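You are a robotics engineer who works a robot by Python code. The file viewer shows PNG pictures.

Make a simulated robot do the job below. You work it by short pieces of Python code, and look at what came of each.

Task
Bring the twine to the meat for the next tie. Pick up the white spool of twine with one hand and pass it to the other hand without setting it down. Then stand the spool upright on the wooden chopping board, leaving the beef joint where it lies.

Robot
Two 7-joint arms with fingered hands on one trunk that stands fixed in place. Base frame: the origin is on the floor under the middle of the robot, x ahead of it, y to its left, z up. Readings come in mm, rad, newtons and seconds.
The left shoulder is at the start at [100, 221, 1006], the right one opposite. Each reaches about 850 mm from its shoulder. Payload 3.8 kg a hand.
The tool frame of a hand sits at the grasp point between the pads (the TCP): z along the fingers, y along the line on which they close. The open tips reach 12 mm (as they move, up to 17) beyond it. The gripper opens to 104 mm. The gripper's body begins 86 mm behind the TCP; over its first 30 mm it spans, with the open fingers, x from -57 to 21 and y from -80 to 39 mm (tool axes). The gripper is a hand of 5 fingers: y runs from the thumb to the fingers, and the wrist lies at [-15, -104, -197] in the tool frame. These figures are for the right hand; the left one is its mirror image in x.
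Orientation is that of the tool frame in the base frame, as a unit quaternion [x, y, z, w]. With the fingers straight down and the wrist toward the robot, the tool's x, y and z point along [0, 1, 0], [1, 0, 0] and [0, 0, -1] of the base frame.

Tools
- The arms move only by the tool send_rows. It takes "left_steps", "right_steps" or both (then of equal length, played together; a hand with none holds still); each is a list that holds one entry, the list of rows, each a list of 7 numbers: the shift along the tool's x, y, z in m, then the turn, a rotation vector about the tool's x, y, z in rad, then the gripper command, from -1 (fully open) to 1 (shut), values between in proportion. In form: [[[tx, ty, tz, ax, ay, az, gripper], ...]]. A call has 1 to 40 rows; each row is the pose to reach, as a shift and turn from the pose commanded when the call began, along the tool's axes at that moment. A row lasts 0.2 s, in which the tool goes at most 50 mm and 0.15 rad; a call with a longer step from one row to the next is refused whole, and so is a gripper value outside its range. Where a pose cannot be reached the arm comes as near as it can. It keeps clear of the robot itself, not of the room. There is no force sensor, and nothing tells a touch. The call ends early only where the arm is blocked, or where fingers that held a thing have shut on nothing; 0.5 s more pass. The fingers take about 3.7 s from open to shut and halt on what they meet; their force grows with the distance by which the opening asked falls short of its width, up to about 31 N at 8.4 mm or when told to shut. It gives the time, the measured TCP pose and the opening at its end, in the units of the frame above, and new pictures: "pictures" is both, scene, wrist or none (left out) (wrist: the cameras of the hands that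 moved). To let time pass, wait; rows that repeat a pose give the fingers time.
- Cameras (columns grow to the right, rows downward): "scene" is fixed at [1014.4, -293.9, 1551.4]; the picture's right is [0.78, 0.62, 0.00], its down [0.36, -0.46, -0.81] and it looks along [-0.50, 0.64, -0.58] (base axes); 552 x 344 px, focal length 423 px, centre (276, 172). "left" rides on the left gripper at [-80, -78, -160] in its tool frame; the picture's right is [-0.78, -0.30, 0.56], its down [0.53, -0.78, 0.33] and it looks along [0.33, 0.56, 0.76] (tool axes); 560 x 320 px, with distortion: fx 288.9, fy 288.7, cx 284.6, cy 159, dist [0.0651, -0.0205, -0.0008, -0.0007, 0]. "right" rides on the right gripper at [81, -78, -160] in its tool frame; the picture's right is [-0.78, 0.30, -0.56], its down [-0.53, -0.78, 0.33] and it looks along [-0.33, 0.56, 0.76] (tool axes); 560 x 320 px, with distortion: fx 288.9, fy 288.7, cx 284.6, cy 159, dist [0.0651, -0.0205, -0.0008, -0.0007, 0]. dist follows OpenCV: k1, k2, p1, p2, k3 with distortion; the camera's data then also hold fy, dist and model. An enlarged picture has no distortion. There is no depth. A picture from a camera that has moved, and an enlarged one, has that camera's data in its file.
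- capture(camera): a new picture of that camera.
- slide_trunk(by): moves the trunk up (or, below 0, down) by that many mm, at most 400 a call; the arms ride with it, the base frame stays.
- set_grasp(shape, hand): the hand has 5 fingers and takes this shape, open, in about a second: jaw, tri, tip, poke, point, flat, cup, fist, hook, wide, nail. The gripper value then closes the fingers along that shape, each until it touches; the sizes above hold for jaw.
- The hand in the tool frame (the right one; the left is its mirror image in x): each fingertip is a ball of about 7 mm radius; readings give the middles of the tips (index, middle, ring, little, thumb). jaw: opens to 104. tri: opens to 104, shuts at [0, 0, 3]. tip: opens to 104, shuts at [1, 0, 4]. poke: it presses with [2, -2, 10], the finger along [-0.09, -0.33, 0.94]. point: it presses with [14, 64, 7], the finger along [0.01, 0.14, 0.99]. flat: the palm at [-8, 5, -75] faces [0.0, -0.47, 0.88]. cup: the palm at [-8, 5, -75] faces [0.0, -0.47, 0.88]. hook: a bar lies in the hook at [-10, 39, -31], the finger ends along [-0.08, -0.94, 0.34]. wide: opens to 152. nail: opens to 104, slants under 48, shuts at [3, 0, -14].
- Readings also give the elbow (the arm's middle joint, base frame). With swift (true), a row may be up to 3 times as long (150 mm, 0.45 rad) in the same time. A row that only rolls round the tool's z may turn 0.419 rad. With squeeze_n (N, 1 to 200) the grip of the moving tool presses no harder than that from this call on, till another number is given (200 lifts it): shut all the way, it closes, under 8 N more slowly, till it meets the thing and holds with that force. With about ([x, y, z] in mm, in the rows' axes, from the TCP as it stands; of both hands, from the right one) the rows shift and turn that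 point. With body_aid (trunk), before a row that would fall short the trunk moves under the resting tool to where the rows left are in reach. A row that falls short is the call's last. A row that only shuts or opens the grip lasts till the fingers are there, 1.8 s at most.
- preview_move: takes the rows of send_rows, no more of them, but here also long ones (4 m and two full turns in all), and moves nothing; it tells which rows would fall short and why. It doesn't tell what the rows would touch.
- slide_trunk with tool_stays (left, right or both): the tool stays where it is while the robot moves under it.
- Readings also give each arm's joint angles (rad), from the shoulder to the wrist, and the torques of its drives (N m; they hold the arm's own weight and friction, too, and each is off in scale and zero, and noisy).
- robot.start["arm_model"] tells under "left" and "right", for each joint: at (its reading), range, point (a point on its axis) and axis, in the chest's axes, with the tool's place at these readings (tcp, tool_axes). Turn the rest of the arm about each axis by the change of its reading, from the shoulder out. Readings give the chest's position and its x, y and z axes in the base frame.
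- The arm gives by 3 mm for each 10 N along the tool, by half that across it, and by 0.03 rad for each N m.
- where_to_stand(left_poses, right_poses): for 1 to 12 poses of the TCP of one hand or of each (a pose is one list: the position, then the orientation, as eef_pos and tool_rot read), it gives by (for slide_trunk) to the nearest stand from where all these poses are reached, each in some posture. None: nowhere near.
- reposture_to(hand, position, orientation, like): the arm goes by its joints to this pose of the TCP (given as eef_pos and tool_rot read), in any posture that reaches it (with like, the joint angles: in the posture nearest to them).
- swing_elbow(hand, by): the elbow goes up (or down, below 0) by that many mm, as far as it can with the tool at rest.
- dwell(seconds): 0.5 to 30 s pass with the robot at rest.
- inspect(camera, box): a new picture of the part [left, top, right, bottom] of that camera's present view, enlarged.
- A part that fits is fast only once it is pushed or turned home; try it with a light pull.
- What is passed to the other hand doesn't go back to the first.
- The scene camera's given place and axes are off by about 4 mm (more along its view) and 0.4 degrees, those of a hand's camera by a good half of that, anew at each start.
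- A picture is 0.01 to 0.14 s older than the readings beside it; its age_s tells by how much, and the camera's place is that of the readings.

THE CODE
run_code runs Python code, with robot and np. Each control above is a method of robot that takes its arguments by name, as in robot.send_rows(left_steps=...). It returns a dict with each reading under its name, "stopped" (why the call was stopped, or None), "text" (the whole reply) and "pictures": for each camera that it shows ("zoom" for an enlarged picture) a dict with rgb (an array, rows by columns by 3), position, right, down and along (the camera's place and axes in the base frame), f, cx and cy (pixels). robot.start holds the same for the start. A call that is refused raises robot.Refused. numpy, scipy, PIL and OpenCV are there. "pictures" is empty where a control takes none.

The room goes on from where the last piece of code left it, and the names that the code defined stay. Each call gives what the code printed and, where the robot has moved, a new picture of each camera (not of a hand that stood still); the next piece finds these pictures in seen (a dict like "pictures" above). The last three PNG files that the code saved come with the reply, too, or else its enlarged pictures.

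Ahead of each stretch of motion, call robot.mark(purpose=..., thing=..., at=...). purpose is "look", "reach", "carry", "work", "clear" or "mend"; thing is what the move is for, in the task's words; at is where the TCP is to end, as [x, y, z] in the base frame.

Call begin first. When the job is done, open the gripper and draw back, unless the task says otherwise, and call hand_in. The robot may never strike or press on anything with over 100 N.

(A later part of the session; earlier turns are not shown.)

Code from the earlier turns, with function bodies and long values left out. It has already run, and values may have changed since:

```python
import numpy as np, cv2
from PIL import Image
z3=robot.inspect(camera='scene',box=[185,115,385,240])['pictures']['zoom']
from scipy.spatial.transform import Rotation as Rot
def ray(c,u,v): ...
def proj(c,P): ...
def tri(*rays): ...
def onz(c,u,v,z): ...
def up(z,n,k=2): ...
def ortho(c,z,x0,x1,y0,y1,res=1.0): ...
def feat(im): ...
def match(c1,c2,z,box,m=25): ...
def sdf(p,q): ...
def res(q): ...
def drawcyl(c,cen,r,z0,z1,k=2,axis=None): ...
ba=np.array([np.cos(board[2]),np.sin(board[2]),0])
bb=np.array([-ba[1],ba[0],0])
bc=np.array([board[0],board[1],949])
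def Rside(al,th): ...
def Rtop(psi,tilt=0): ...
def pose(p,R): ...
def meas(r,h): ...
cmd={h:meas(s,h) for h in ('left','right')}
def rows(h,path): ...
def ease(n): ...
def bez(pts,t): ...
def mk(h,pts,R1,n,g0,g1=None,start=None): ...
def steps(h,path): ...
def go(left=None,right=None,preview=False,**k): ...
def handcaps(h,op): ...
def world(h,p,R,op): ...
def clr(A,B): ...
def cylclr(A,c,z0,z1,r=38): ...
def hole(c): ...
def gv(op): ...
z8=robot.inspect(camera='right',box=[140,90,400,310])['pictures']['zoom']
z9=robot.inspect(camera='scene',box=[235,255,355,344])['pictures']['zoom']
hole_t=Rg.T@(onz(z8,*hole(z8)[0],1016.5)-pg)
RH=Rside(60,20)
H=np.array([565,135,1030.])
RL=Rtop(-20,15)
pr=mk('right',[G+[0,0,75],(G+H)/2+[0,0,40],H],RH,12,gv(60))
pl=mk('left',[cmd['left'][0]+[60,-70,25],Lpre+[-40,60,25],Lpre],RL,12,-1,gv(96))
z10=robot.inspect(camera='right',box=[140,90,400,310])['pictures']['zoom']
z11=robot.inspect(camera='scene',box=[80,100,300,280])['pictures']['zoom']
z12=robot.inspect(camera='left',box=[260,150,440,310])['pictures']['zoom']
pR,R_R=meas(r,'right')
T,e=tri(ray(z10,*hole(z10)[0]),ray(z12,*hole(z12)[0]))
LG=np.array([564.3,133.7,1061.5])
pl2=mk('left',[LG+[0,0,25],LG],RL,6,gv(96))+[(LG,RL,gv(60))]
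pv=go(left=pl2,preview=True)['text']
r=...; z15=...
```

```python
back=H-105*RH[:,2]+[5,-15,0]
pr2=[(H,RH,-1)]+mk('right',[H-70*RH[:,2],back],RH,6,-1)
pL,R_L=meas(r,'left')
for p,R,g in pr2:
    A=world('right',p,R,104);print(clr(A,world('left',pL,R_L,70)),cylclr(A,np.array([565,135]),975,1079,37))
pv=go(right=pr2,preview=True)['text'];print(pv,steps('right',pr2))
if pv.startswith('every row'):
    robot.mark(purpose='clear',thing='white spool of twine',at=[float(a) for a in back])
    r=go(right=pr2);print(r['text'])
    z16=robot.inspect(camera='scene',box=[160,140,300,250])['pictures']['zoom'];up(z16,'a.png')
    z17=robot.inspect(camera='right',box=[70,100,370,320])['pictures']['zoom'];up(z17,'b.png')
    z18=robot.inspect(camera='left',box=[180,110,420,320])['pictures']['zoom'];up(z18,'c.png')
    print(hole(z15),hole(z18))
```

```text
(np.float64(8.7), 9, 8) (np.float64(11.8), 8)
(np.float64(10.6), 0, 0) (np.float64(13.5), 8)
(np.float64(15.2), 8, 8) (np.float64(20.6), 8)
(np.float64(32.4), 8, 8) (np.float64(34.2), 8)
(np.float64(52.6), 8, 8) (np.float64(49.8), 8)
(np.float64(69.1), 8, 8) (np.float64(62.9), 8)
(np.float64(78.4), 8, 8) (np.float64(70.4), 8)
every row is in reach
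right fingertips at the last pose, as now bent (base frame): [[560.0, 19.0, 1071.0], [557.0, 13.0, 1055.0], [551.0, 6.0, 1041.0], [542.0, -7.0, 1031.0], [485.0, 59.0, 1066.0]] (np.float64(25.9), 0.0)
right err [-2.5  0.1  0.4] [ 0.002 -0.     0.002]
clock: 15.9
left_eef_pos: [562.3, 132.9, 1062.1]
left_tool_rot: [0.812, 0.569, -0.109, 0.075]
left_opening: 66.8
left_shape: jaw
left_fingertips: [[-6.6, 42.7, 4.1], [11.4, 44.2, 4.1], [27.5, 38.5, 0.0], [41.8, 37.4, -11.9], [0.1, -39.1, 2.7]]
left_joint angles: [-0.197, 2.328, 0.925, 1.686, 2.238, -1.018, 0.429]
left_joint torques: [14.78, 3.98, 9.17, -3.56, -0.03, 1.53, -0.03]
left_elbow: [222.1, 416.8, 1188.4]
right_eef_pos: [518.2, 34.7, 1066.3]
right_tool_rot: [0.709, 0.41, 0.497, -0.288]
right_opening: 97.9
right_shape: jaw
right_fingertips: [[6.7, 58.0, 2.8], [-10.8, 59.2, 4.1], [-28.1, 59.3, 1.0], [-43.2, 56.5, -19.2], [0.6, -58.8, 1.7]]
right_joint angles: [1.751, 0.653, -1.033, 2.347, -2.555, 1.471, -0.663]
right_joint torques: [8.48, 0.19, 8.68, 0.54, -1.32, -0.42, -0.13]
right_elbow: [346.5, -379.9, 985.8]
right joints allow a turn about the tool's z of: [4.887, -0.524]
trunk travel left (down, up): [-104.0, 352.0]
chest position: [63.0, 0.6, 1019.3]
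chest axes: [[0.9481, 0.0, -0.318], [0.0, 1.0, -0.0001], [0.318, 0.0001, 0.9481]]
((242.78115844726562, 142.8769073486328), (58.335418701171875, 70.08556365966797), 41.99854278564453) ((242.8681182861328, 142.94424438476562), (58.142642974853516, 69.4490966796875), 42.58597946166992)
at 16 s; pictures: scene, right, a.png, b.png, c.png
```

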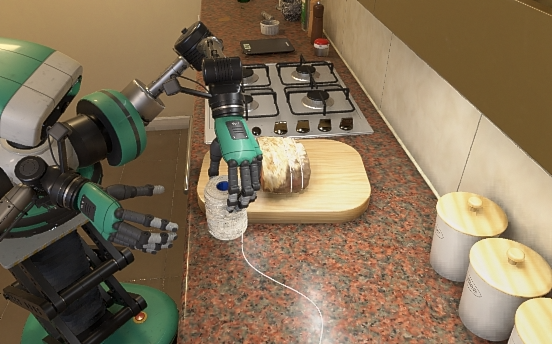

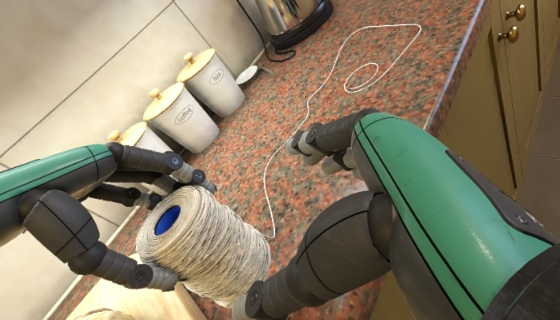

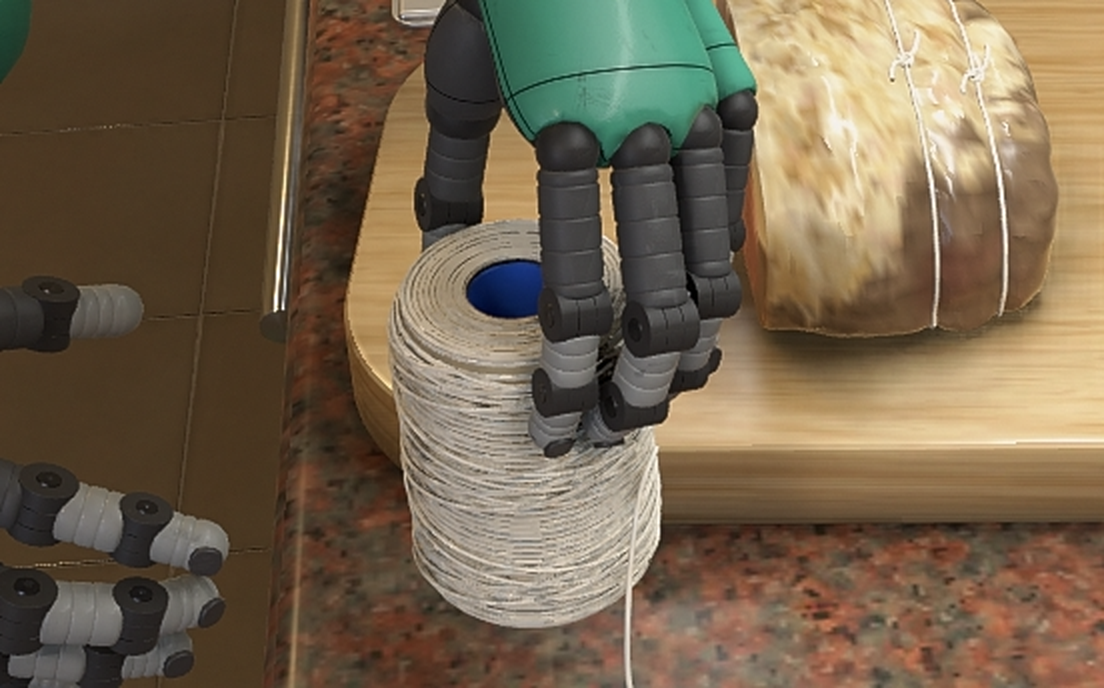

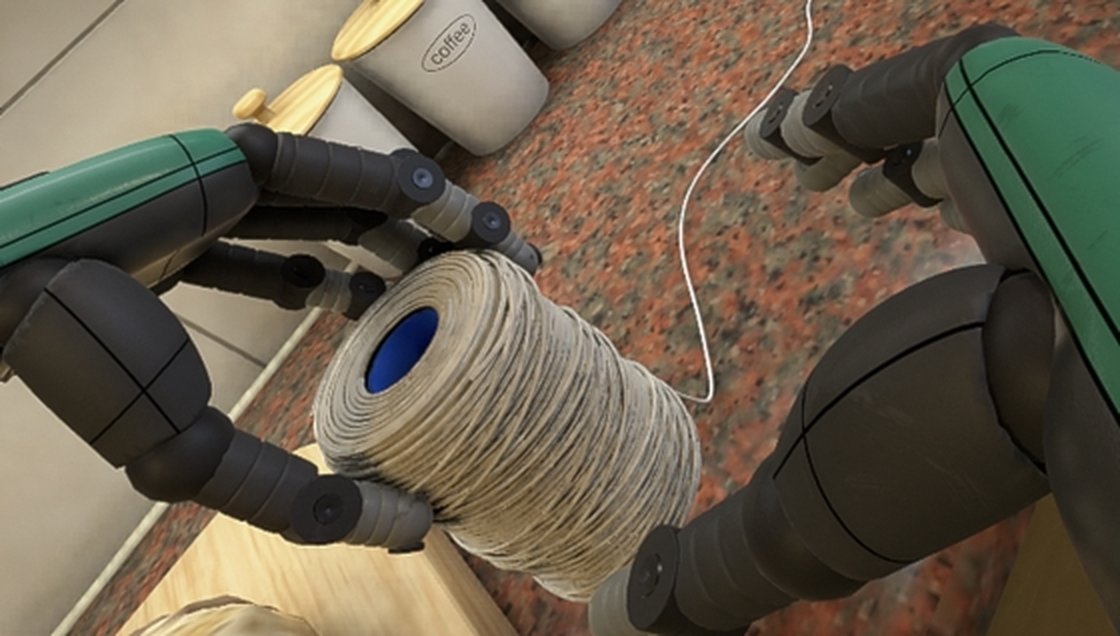

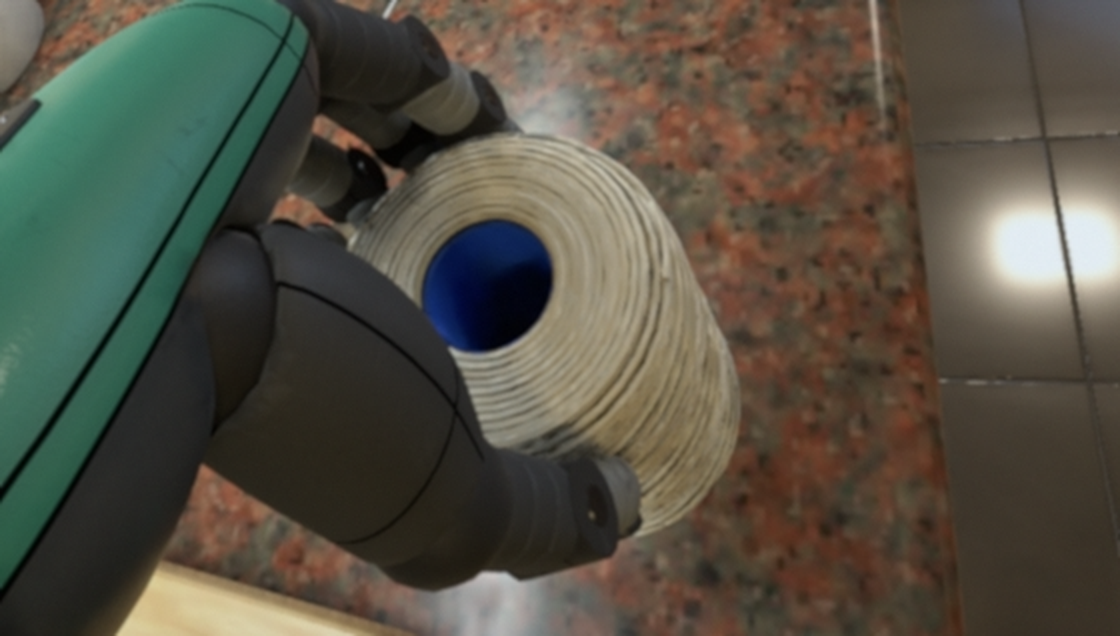

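```python
pL,R_L=meas(r,'left')
T2,e=tri(ray(z17,*hole(z17)[0]),ray(z18,*hole(z18)[0]));print(T2,e)
Image.fromarray(drawcyl(z17,onz(z17,*hole(z17)[0],1078),37,1078-104,1078)).save('a.png')
Image.fromarray(drawcyl(z16,onz(z16,255,144,1079),37,1079-104,1079)).save('b.png')
z19=robot.inspect(camera='scene',box=[280,180,380,240])['pictures']['zoom'];up(z19,'c.png')
```

```text
[ 567.93970258  136.51302943 1075.44474112] [np.float64(1.686228011660942), np.float64(1.6862280116609711)]
at 16 s; pictures: a.png, b.png, c.png
```

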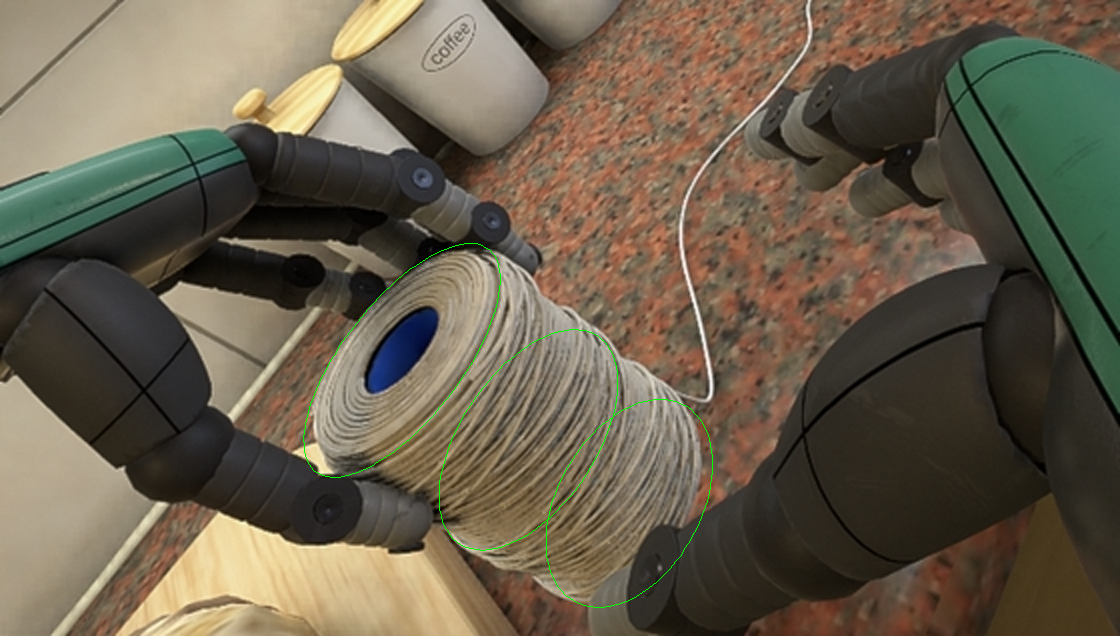

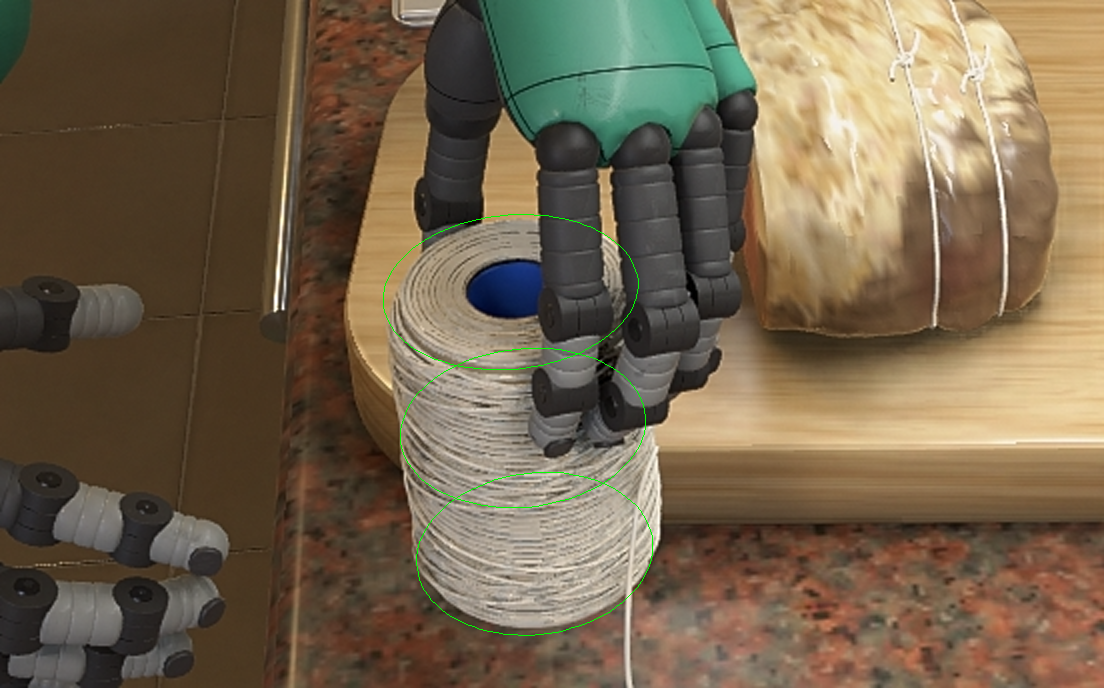

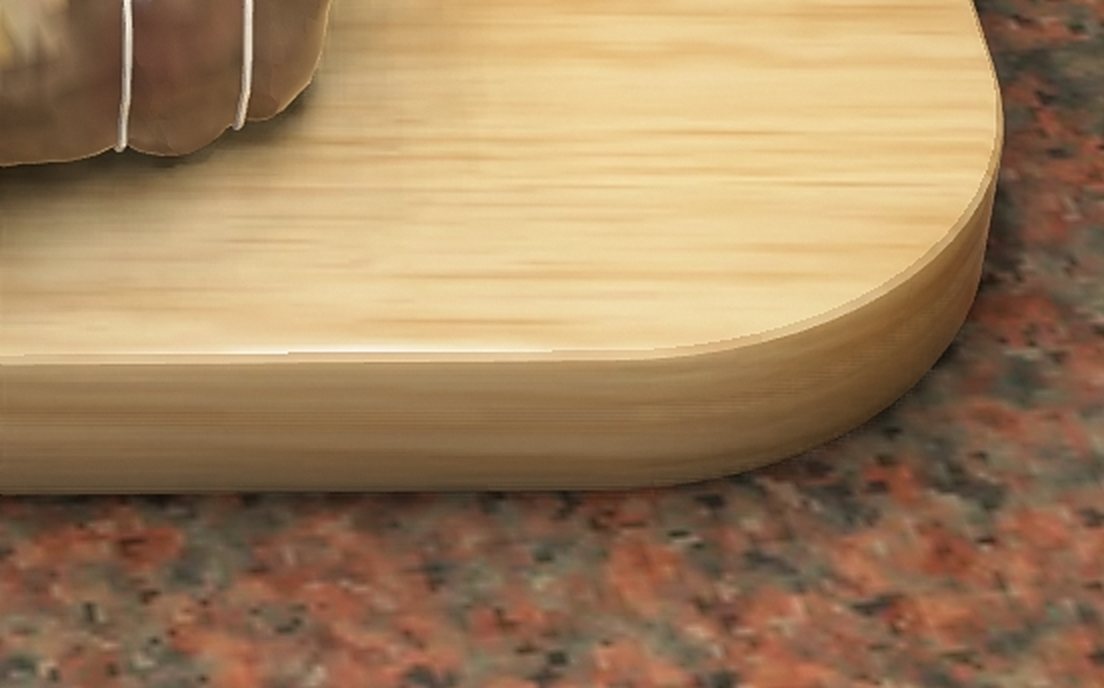

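```python
pb=onz(z19,150,245.2,914)
for dz in (30,32,34,36,38): print(dz,proj(z19,pb+[0,0,dz])*2)
site=bc+ba*(-128)+bb*(-12);print(site)
RP=Rtop(-42,15)
off=np.array([565,134.5,0])-[pL[0],pL[1],0];off=Rot.from_euler('z',-22,degrees=True).apply(off)
Pab=np.array([site[0]-off[0],site[1]-off[1],1060.])
c0=cmd['left'][0]
pl3=mk('left',[c0+[-45,40,22],Pab+[0,-25,28],Pab],RP,10,gv(60))
def boxclr(pts,rad):
    l=np.stack([(pts-bc)@ba,(pts-bc)@bb,pts[:,2]],1);lo=np.array([-66,-95,946]);hi=np.array([70,45,1060])
    return round((np.linalg.norm(np.maximum(np.maximum(lo-l,l-hi),0),axis=1)-rad).min(),1)
A=world('right',*meas(r,'right'),104)
for p,R,g in pl3+[(Pab-[0,0,26],RP,-1)]:
    B=world('left',p,R,104 if g==-1 else 70)
    print(np.round(p),clr(A,B)[0],boxclr(*B),boxclr(np.array([p-[0,0,40]]),38),cylclr(A,p,p[2]-89,p[2]+17)[0])
print(steps('left',pl3))
print(go(left=pl3+[(Pab-[0,0,27],RP,gv(60)),(Pab+[-5,5,70],RP,gv(60))],preview=True)['text'])
```

```text
30 [[306.80231104 377.36728912]]
32 [[307.25066047 369.65658138]]
34 [[307.70015676 361.92615005]]
36 [[308.15080431 354.17591936]]
38 [[308.60260754 346.40581314]]
[418.74968993 292.07683375 949.        ]
[ 557.  141. 1065.] 82.1 95.5 93.4 68.2
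[ 543.  153. 1070.] 89.2 85.4 78.0 67.0
[ 523.  171. 1074.] 102.9 75.4 57.6 70.7
[ 499.  193. 1078.] 102.5 59.0 37.7 83.3
[ 473.  218. 1080.] 112.2 32.5 28.6 104.4
[ 450.  242. 1078.] 129.3 19.7 31.1 129.2
[ 432.  263. 1075.] 147.3 17.8 32.1 151.9
[ 421.  278. 1070.] 160.8 13.8 31.2 168.8
[ 417.  287. 1064.] 167.9 9.0 28.9 178.9
[ 416.  292. 1060.] 170.9 5.4 26.7 183.5
[ 416.  292. 1034.] 162.5 -7.0 26.7 184.1
(np.float64(35.7), 0.05)
every row is in reach
left fingertips at the last pose, as now bent (base frame): [[437.0, 263.0, 1129.0], [450.0, 274.0, 1124.0], [456.0, 290.0, 1124.0], [467.0, 304.0, 1131.0], [380.0, 322.0, 1128.0]]
at 16 s; pictures: scene
```

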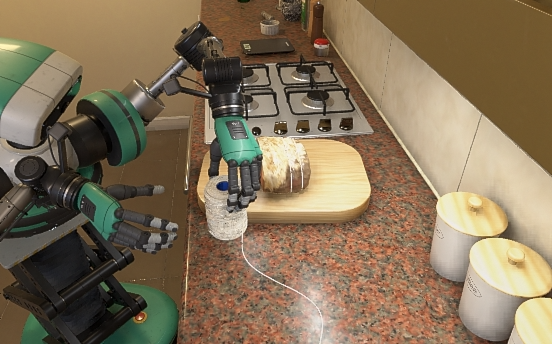

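```python
def boxclr(pts,rad):
    l=np.stack([(pts-bc)@ba,(pts-bc)@bb,pts[:,2]],1);lo=np.array([-61,-95,946]);hi=np.array([70,45,1060])
    return round(float((np.linalg.norm(np.maximum(np.maximum(lo-l,l-hi),0),axis=1)-rad).min()),1)
for a_,b_ in ((-130,0),(-135,0),(-135,-30),(-130,-50),(-130,50)):
    st=bc+ba*a_+bb*b_;out=[]
    for psi in (-45,-60,-75,-90,-105):
        o=Rot.from_euler('z',psi+20,degrees=True).apply([2.5,1.5,0]);p=st-o;p[2]=1036
        out.append((psi,boxclr(*world('left',p,Rtop(psi,15),104)),boxclr(*world('left',p,Rtop(psi,15),62))))
    print(a_,b_,out)
st=bc+ba*-133+bb*-10
for psi in (-60,-75,-90):
    print(psi,go(left=[([st[0],st[1],1065],Rtop(psi,15),gv(60)),([st[0],st[1],1033],Rtop(psi,15),gv(60)),([st[0],st[1],1135],Rtop(psi,15),gv(60))],preview=True)['text'])
```

```text
-130 0 [(-45, 2.0, 3.4), (-60, 15.4, 13.6), (-75, 29.5, 27.6), (-90, 17.0, 24.8), (-105, 7.6, 17.7)]
-135 0 [(-45, 6.8, 7.9), (-60, 20.0, 18.3), (-75, 34.4, 32.4), (-90, 21.9, 29.8), (-105, 12.5, 22.6)]
-135 -30 [(-45, 6.8, 7.9), (-60, 20.0, 18.3), (-75, 34.1, 32.4), (-90, 21.9, 29.8), (-105, 12.5, 22.6)]
-130 -50 [(-45, 2.6, 3.4), (-60, 20.9, 14.2), (-75, 29.1, 30.6), (-90, 17.0, 24.8), (-105, 7.6, 17.7)]
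-130 50 [(-45, 2.0, 3.4), (-60, 15.4, 13.6), (-75, 31.1, 27.6), (-90, 39.5, 39.1), (-105, 27.3, 28.1)]
-60 every row is in reach
left fingertips at the last pose, as now bent (base frame): [[428.0, 250.0, 1134.0], [444.0, 257.0, 1129.0], [455.0, 270.0, 1129.0], [470.0, 280.0, 1136.0], [393.0, 324.0, 1133.0]]
-75 every row is in reach
left fingertips at the last pose, as now bent (base frame): [[418.0, 248.0, 1134.0], [434.0, 250.0, 1129.0], [448.0, 260.0, 1129.0], [465.0, 265.0, 1136.0], [402.0, 328.0, 1133.0]]
-90 every row is in reach
left fingertips at the last pose, as now bent (base frame): [[407.0, 248.0, 1134.0], [423.0, 246.0, 1129.0], [439.0, 252.0, 1129.0], [457.0, 253.0, 1136.0], [413.0, 330.0, 1133.0]]
at 16 s; pictures: scene
```

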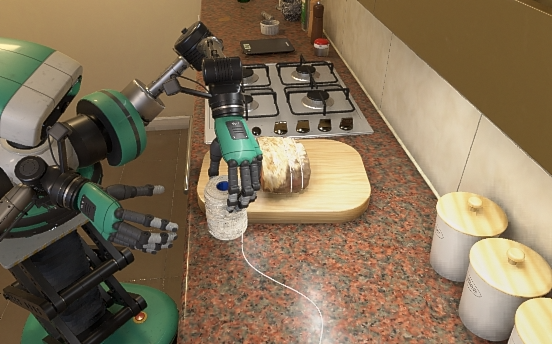

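```python
site=bc+ba*(-130)+bb*(-8)
RP=Rtop(-72,15)
off=Rot.from_euler('z',-52,degrees=True).apply([2.5,1.5,0])
Pab=np.array([site[0]-off[0],site[1]-off[1],1058.])
pl3=mk('left',[c0+[-45,40,22],Pab+[0,-25,30],Pab],RP,11,gv(60))
print(steps('left',pl3),[boxclr(*world('left',p,R,70)) for p,R,g in pl3],[float(clr(A,world('left',p,R,70))[0]) for p,R,g in pl3])
robot.mark(purpose='carry',thing='white spool of twine',at=[float(Pab[0]),float(Pab[1]),1036.])
r=go(left=pl3);print(r['text'])
z20=robot.inspect(camera='scene',box=[170,110,330,230])['pictures']['zoom'];up(z20,'a.png')
z21=robot.inspect(camera='left',box=[180,110,420,320])['pictures']['zoom'];up(z21,'b.png')
print(hole(z18),hole(z21))
cr=robot.capture(camera='right')['pictures']['right'];up(cr,'c.png')
```

```text
(np.float64(32.9), 0.109) [98.4, 88.3, 77.2, 68.7, 55.4, 37.5, 31.2, 32.9, 33.4, 33.0, 32.2] [82.8, 90.1, 99.7, 94.4, 98.1, 111.5, 128.4, 142.4, 153.0, 159.5, 162.6]
left err [ 0.6 -0.4  1.7] [-0.002  0.002 -0.   ]
clock: 19.2
left_eef_pos: [412.6, 294.6, 1059.7]
left_tool_rot: [0.979, 0.155, -0.13, 0.021]
left_opening: 66.6
left_shape: jaw
left_fingertips: [[-6.6, 42.7, 4.1], [11.4, 44.2, 4.1], [26.7, 38.0, 0.7], [42.8, 38.5, -10.8], [0.1, -39.1, 2.7]]
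left_joint angles: [-0.18, 1.847, 1.033, 1.674, 2.543, -1.719, -0.585]
left_joint torques: [10.62, 7.78, 8.99, -1.31, 0.6, 0.84, -0.03]
left_elbow: [164.4, 493.4, 1092.7]
right_eef_pos: [518.5, 34.6, 1065.8]
right_tool_rot: [0.709, 0.41, 0.497, -0.288]
right_opening: 97.9
right_shape: jaw
right_fingertips: [[6.7, 58.0, 2.8], [-10.8, 59.2, 4.1], [-28.1, 59.3, 1.0], [-43.2, 56.5, -19.2], [0.6, -58.8, 1.7]]
right_joint angles: [1.749, 0.654, -1.035, 2.347, -2.557, 1.47, -0.663]
right_joint torques: [8.43, 0.58, 8.95, 0.33, -1.36, -0.41, 0.01]
right_elbow: [346.6, -378.6, 982.4]
left joints allow a turn about the tool's z of: [0.698, -2.793]
trunk travel left (down, up): [-104.0, 352.0]
chest position: [63.0, 0.7, 1019.3]
chest axes: [[0.9481, -0.0001, -0.318], [0.0, 1.0, -0.0002], [0.318, 0.0002, 0.9481]]
((242.8681182861328, 142.94424438476562), (58.142642974853516, 69.4490966796875), 42.58597946166992) ((242.89817810058594, 142.5665283203125), (58.39805603027344, 69.54276275634766), 41.72354507446289)
at 19 s; pictures: scene, left, a.png, b.png, c.png
```

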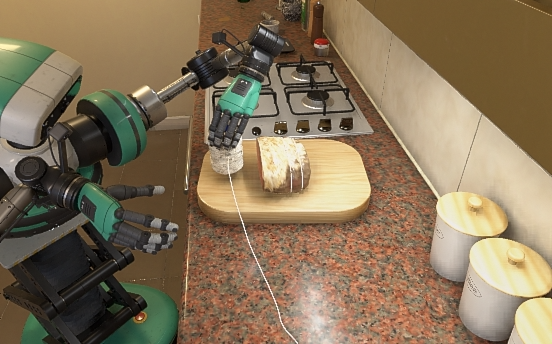

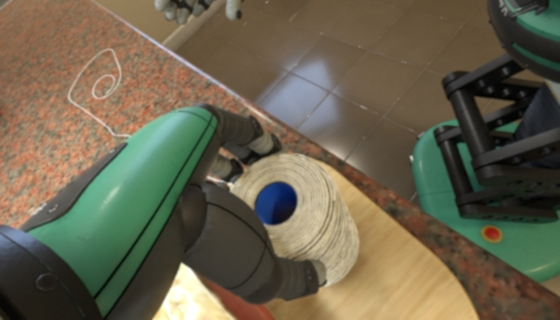

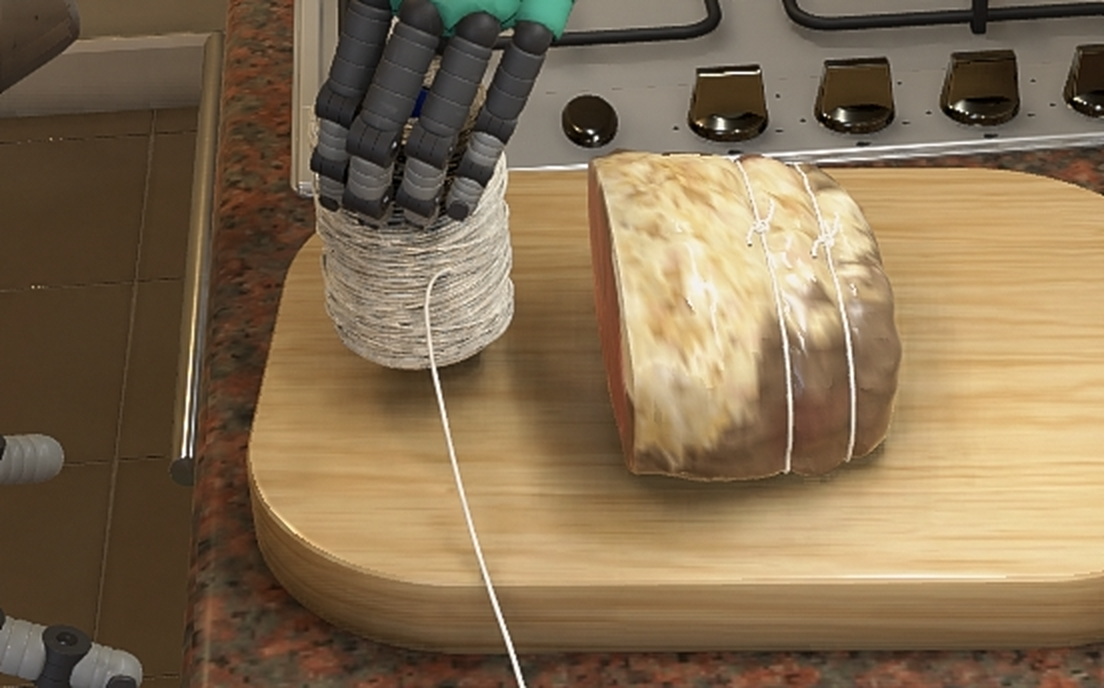

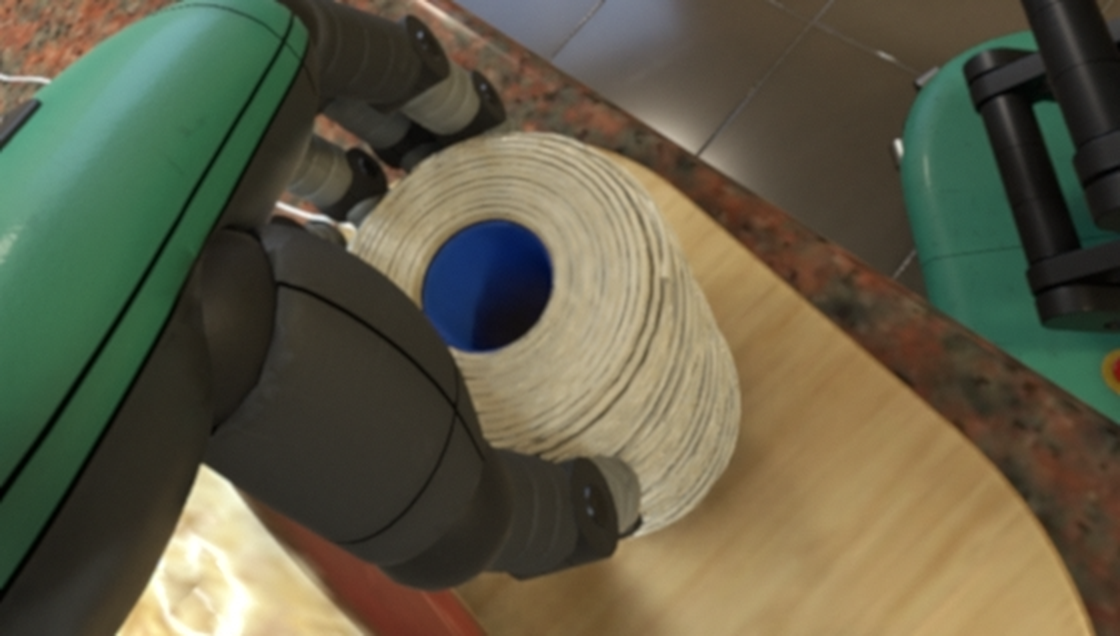

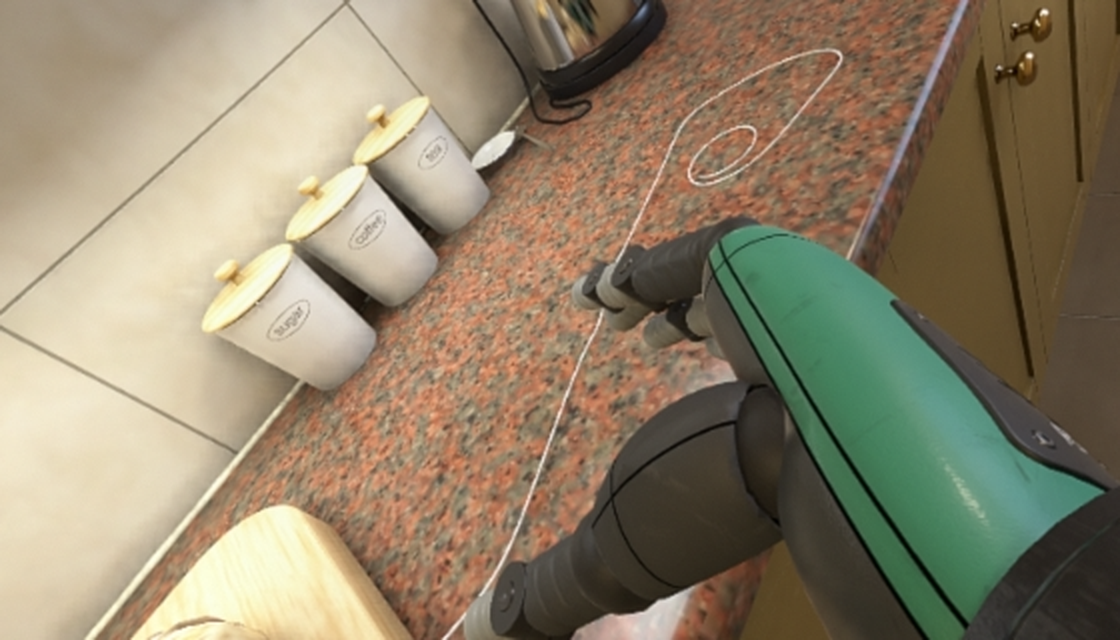

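```python
Pd=Pab.copy();Pd[2]=1033.8
robot.mark(purpose='carry',thing='white spool of twine',at=[float(a) for a in Pd])
r=go(left=[(Pab+(Pd-Pab)*t,RP,gv(60)) for t in (0.3,0.6,0.8,0.92,1)]);print(r['text'])
z22=robot.inspect(camera='scene',box=[170,110,330,230])['pictures']['zoom'];up(z22,'a.png')
z23=robot.inspect(camera='left',box=[180,110,420,320])['pictures']['zoom'];up(z23,'b.png')
print(hole(z21),hole(z23))
```

```text
left err [ 0.3 -0.6  3.6] [-0.001  0.     0.002]
clock: 20.5
left_eef_pos: [412.3, 294.4, 1037.4]
left_tool_rot: [0.979, 0.156, -0.129, 0.021]
left_opening: 65.5
left_shape: jaw
left_fingertips: [[-6.6, 42.7, 4.1], [10.7, 42.8, 4.0], [27.8, 37.4, 1.1], [42.7, 35.9, -11.1], [0.1, -41.9, 3.4]]
left_joint angles: [-0.192, 1.803, 1.011, 1.728, 2.512, -1.682, -0.6]
left_joint torques: [8.58, 8.32, 6.64, -0.51, 0.29, 0.38, -0.12]
left_elbow: [158.7, 498.8, 1076.0]
right_eef_pos: [517.9, 34.4, 1066.2]
right_tool_rot: [0.709, 0.41, 0.497, -0.287]
right_opening: 97.9
right_shape: jaw
right_fingertips: [[6.7, 58.0, 2.8], [-10.8, 59.2, 4.1], [-28.1, 59.3, 1.0], [-43.2, 56.5, -19.2], [0.6, -58.8, 1.7]]
right_joint angles: [1.749, 0.654, -1.035, 2.347, -2.557, 1.47, -0.661]
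right_joint torques: [8.0, 0.64, 8.44, 0.16, -1.37, -0.47, -0.06]
right_elbow: [347.4, -380.2, 985.7]
left joints allow a turn about the tool's z of: [0.873, -2.967]
trunk travel left (down, up): [-104.0, 352.0]
chest position: [62.4, 0.4, 1019.5]
chest axes: [[0.9484, 0.0001, -0.3172], [0.0, 1.0, 0.0001], [0.3172, -0.0001, 0.9484]]
((242.89817810058594, 142.5665283203125), (58.39805603027344, 69.54276275634766), 41.72354507446289) ((242.6125030517578, 142.92703247070312), (57.56839370727539, 69.970947265625), 42.35527801513672)
at 20 s; pictures: scene, left, a.png, b.png
```

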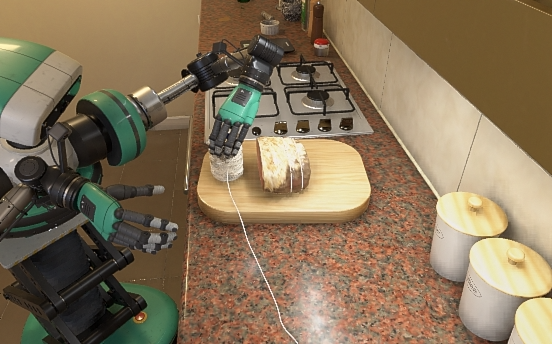

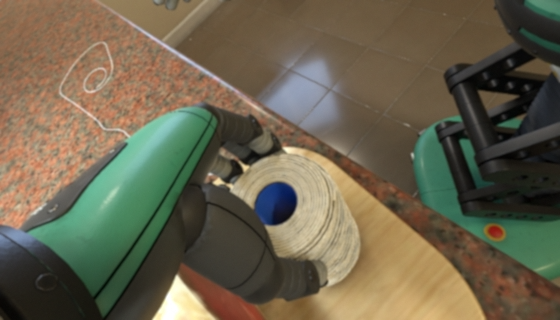

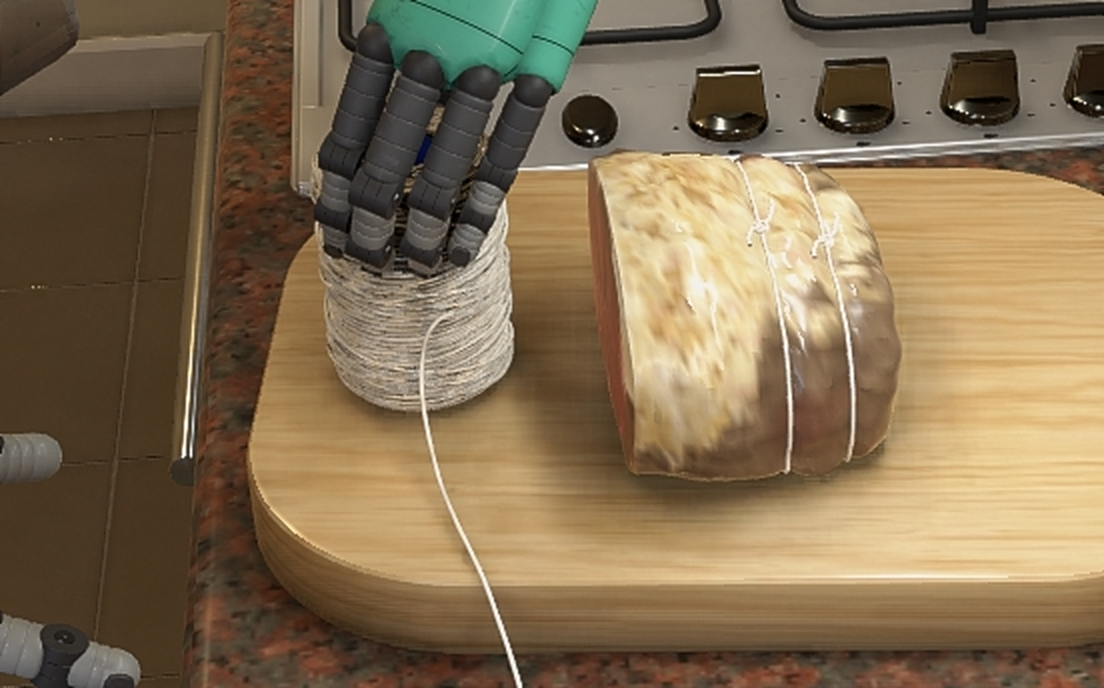

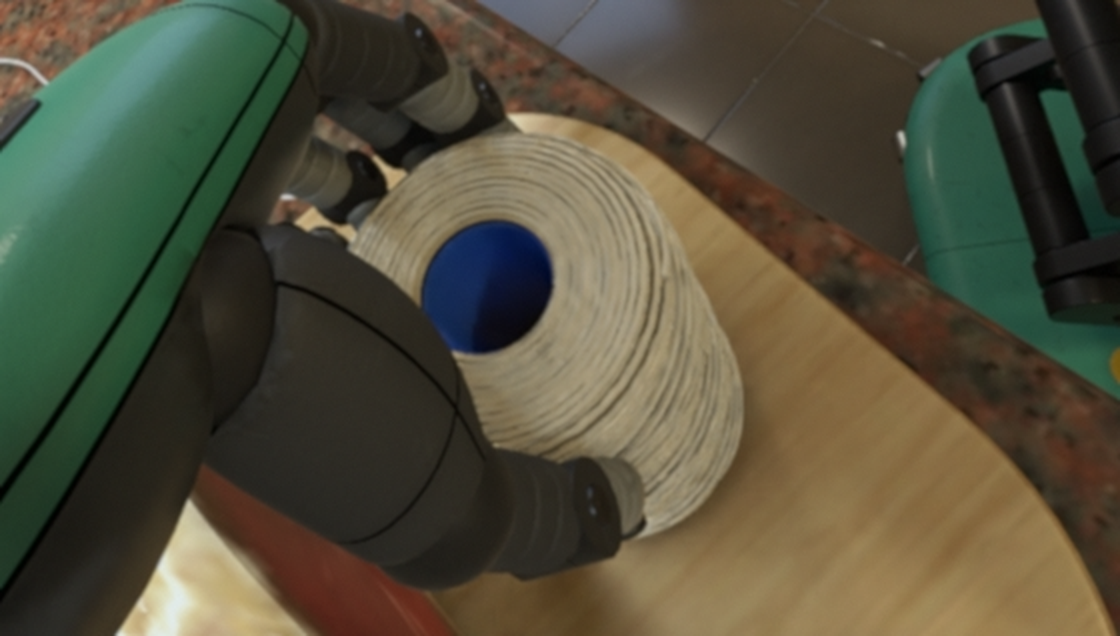

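```python
Pup=Pd+[-10,15,115]
pl4=[(Pd,RP,-1)]+mk('left',[Pd+[0,0,80],Pup],RP,6,-1)
print([cylclr(world('left',p,R,102),site,948,1054,37)[0] for p,R,g in pl4],steps('left',pl4))
pv=go(left=pl4,preview=True)['text'];print(pv)
if pv.startswith('every row'):
    robot.mark(purpose='clear',thing='white spool of twine',at=[float(a) for a in Pup])
    r=go(left=pl4);print(r['text'])
    z24=robot.inspect(camera='scene',box=[185,115,385,240])['pictures']['zoom']
    Image.fromarray(np.hstack([z3['rgb'],z24['rgb']])).save('a.png')
    Tt=onz(z24,*hole(z24)[0],1054);print(Tt)
    Image.fromarray(drawcyl(z24,Tt,37,950,1054)).save('b.png')
```

```text
[np.float64(9.6), np.float64(10.9), np.float64(15.0), np.float64(35.7), np.float64(56.4), np.float64(71.3), np.float64(78.8)] (np.float64(27.0), 0.0)
every row is in reach
left fingertips at the last pose, as now bent (base frame): [[408.0, 267.0, 1147.0], [424.0, 272.0, 1143.0], [439.0, 283.0, 1142.0], [454.0, 289.0, 1150.0], [387.0, 348.0, 1147.0]]
left err [ 0.7 -0.8  0.7] [-0.001  0.     0.002]
clock: 23.4
left_eef_pos: [402.7, 309.2, 1149.5]
left_tool_rot: [0.979, 0.156, -0.129, 0.021]
left_opening: 101.1
left_shape: jaw
left_fingertips: [[-5.3, 58.6, 3.3], [10.1, 58.5, 4.1], [27.8, 59.1, 0.0], [42.9, 56.7, -18.6], [-0.2, -60.2, 1.6]]
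left_joint angles: [-0.147, 2.005, 1.134, 1.403, 2.635, -1.902, -0.539]
left_joint torques: [9.96, 8.29, 7.17, -1.31, 0.45, 0.6, -0.12]
left_elbow: [179.6, 475.0, 1132.3]
right_eef_pos: [518.3, 34.5, 1065.8]
right_tool_rot: [0.709, 0.41, 0.497, -0.287]
right_opening: 97.9
right_shape: jaw
right_fingertips: [[6.7, 58.0, 2.8], [-10.8, 59.2, 4.1], [-28.1, 59.3, 1.0], [-43.2, 56.5, -19.2], [0.6, -58.8, 1.7]]
right_joint angles: [1.747, 0.654, -1.035, 2.347, -2.557, 1.47, -0.661]
right_joint torques: [8.71, 0.06, 9.06, 0.45, -1.23, -0.43, -0.06]
right_elbow: [344.3, -379.7, 988.3]
left joints allow a turn about the tool's z of: [0.349, -2.443]
trunk travel left (down, up): [-104.0, 352.0]
chest position: [62.6, 0.6, 1019.6]
chest axes: [[0.9483, -0.0001, -0.3173], [0.0, 1.0, -0.0001], [0.3173, 0.0001, 0.9483]]
[ 406.07970185  285.42490665 1054.        ]
at 23 s; pictures: scene, left, a.png, b.png
```

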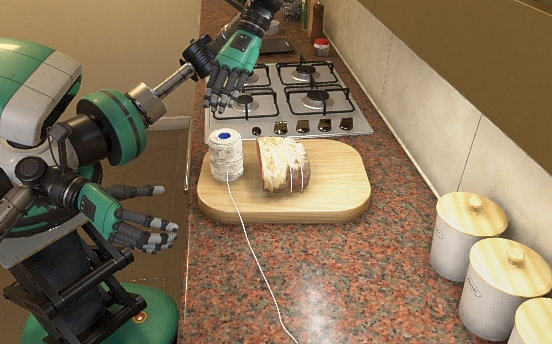

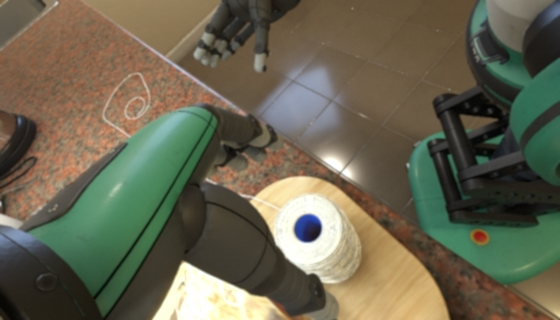

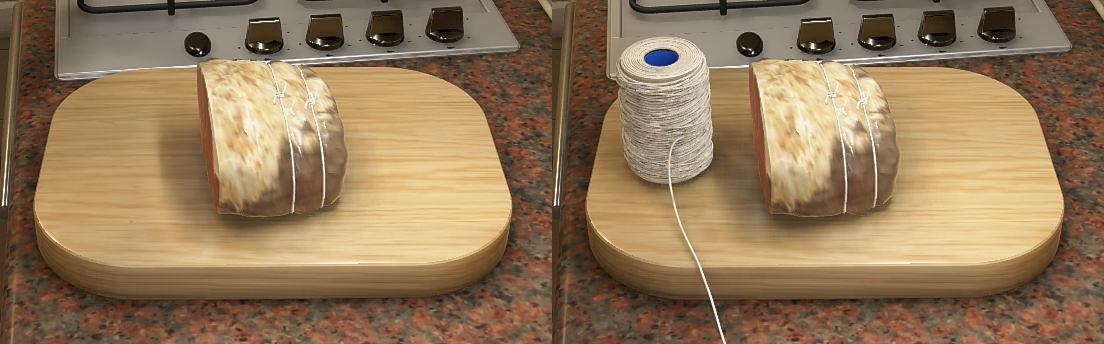

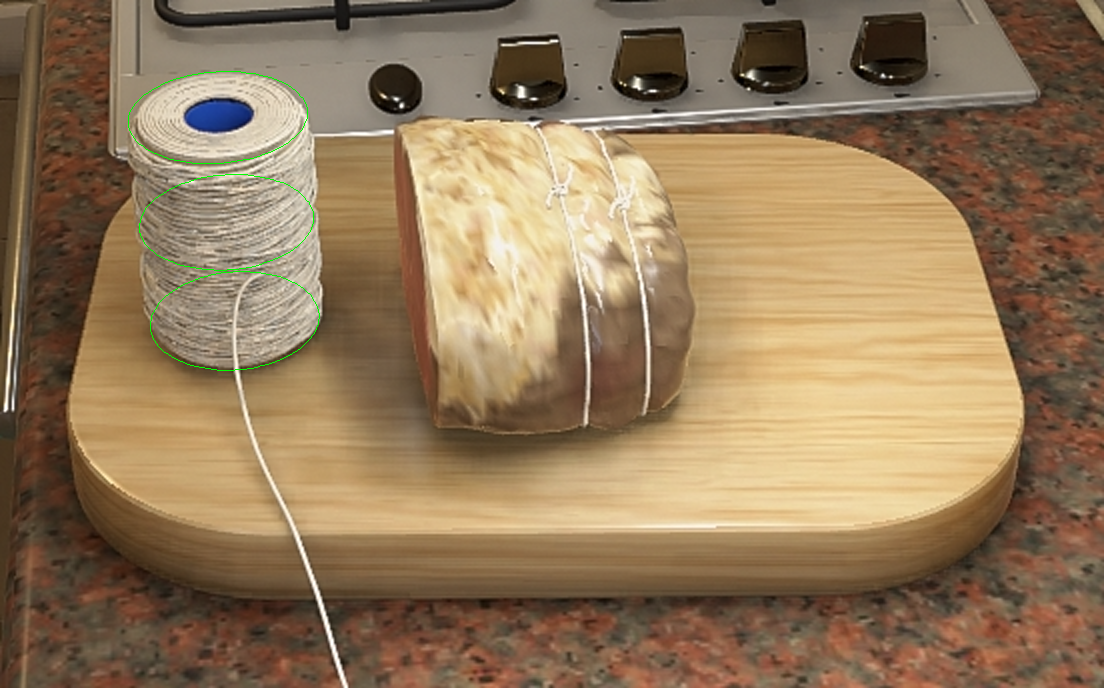

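Request:
hand_in()

```text
Handed in.
```

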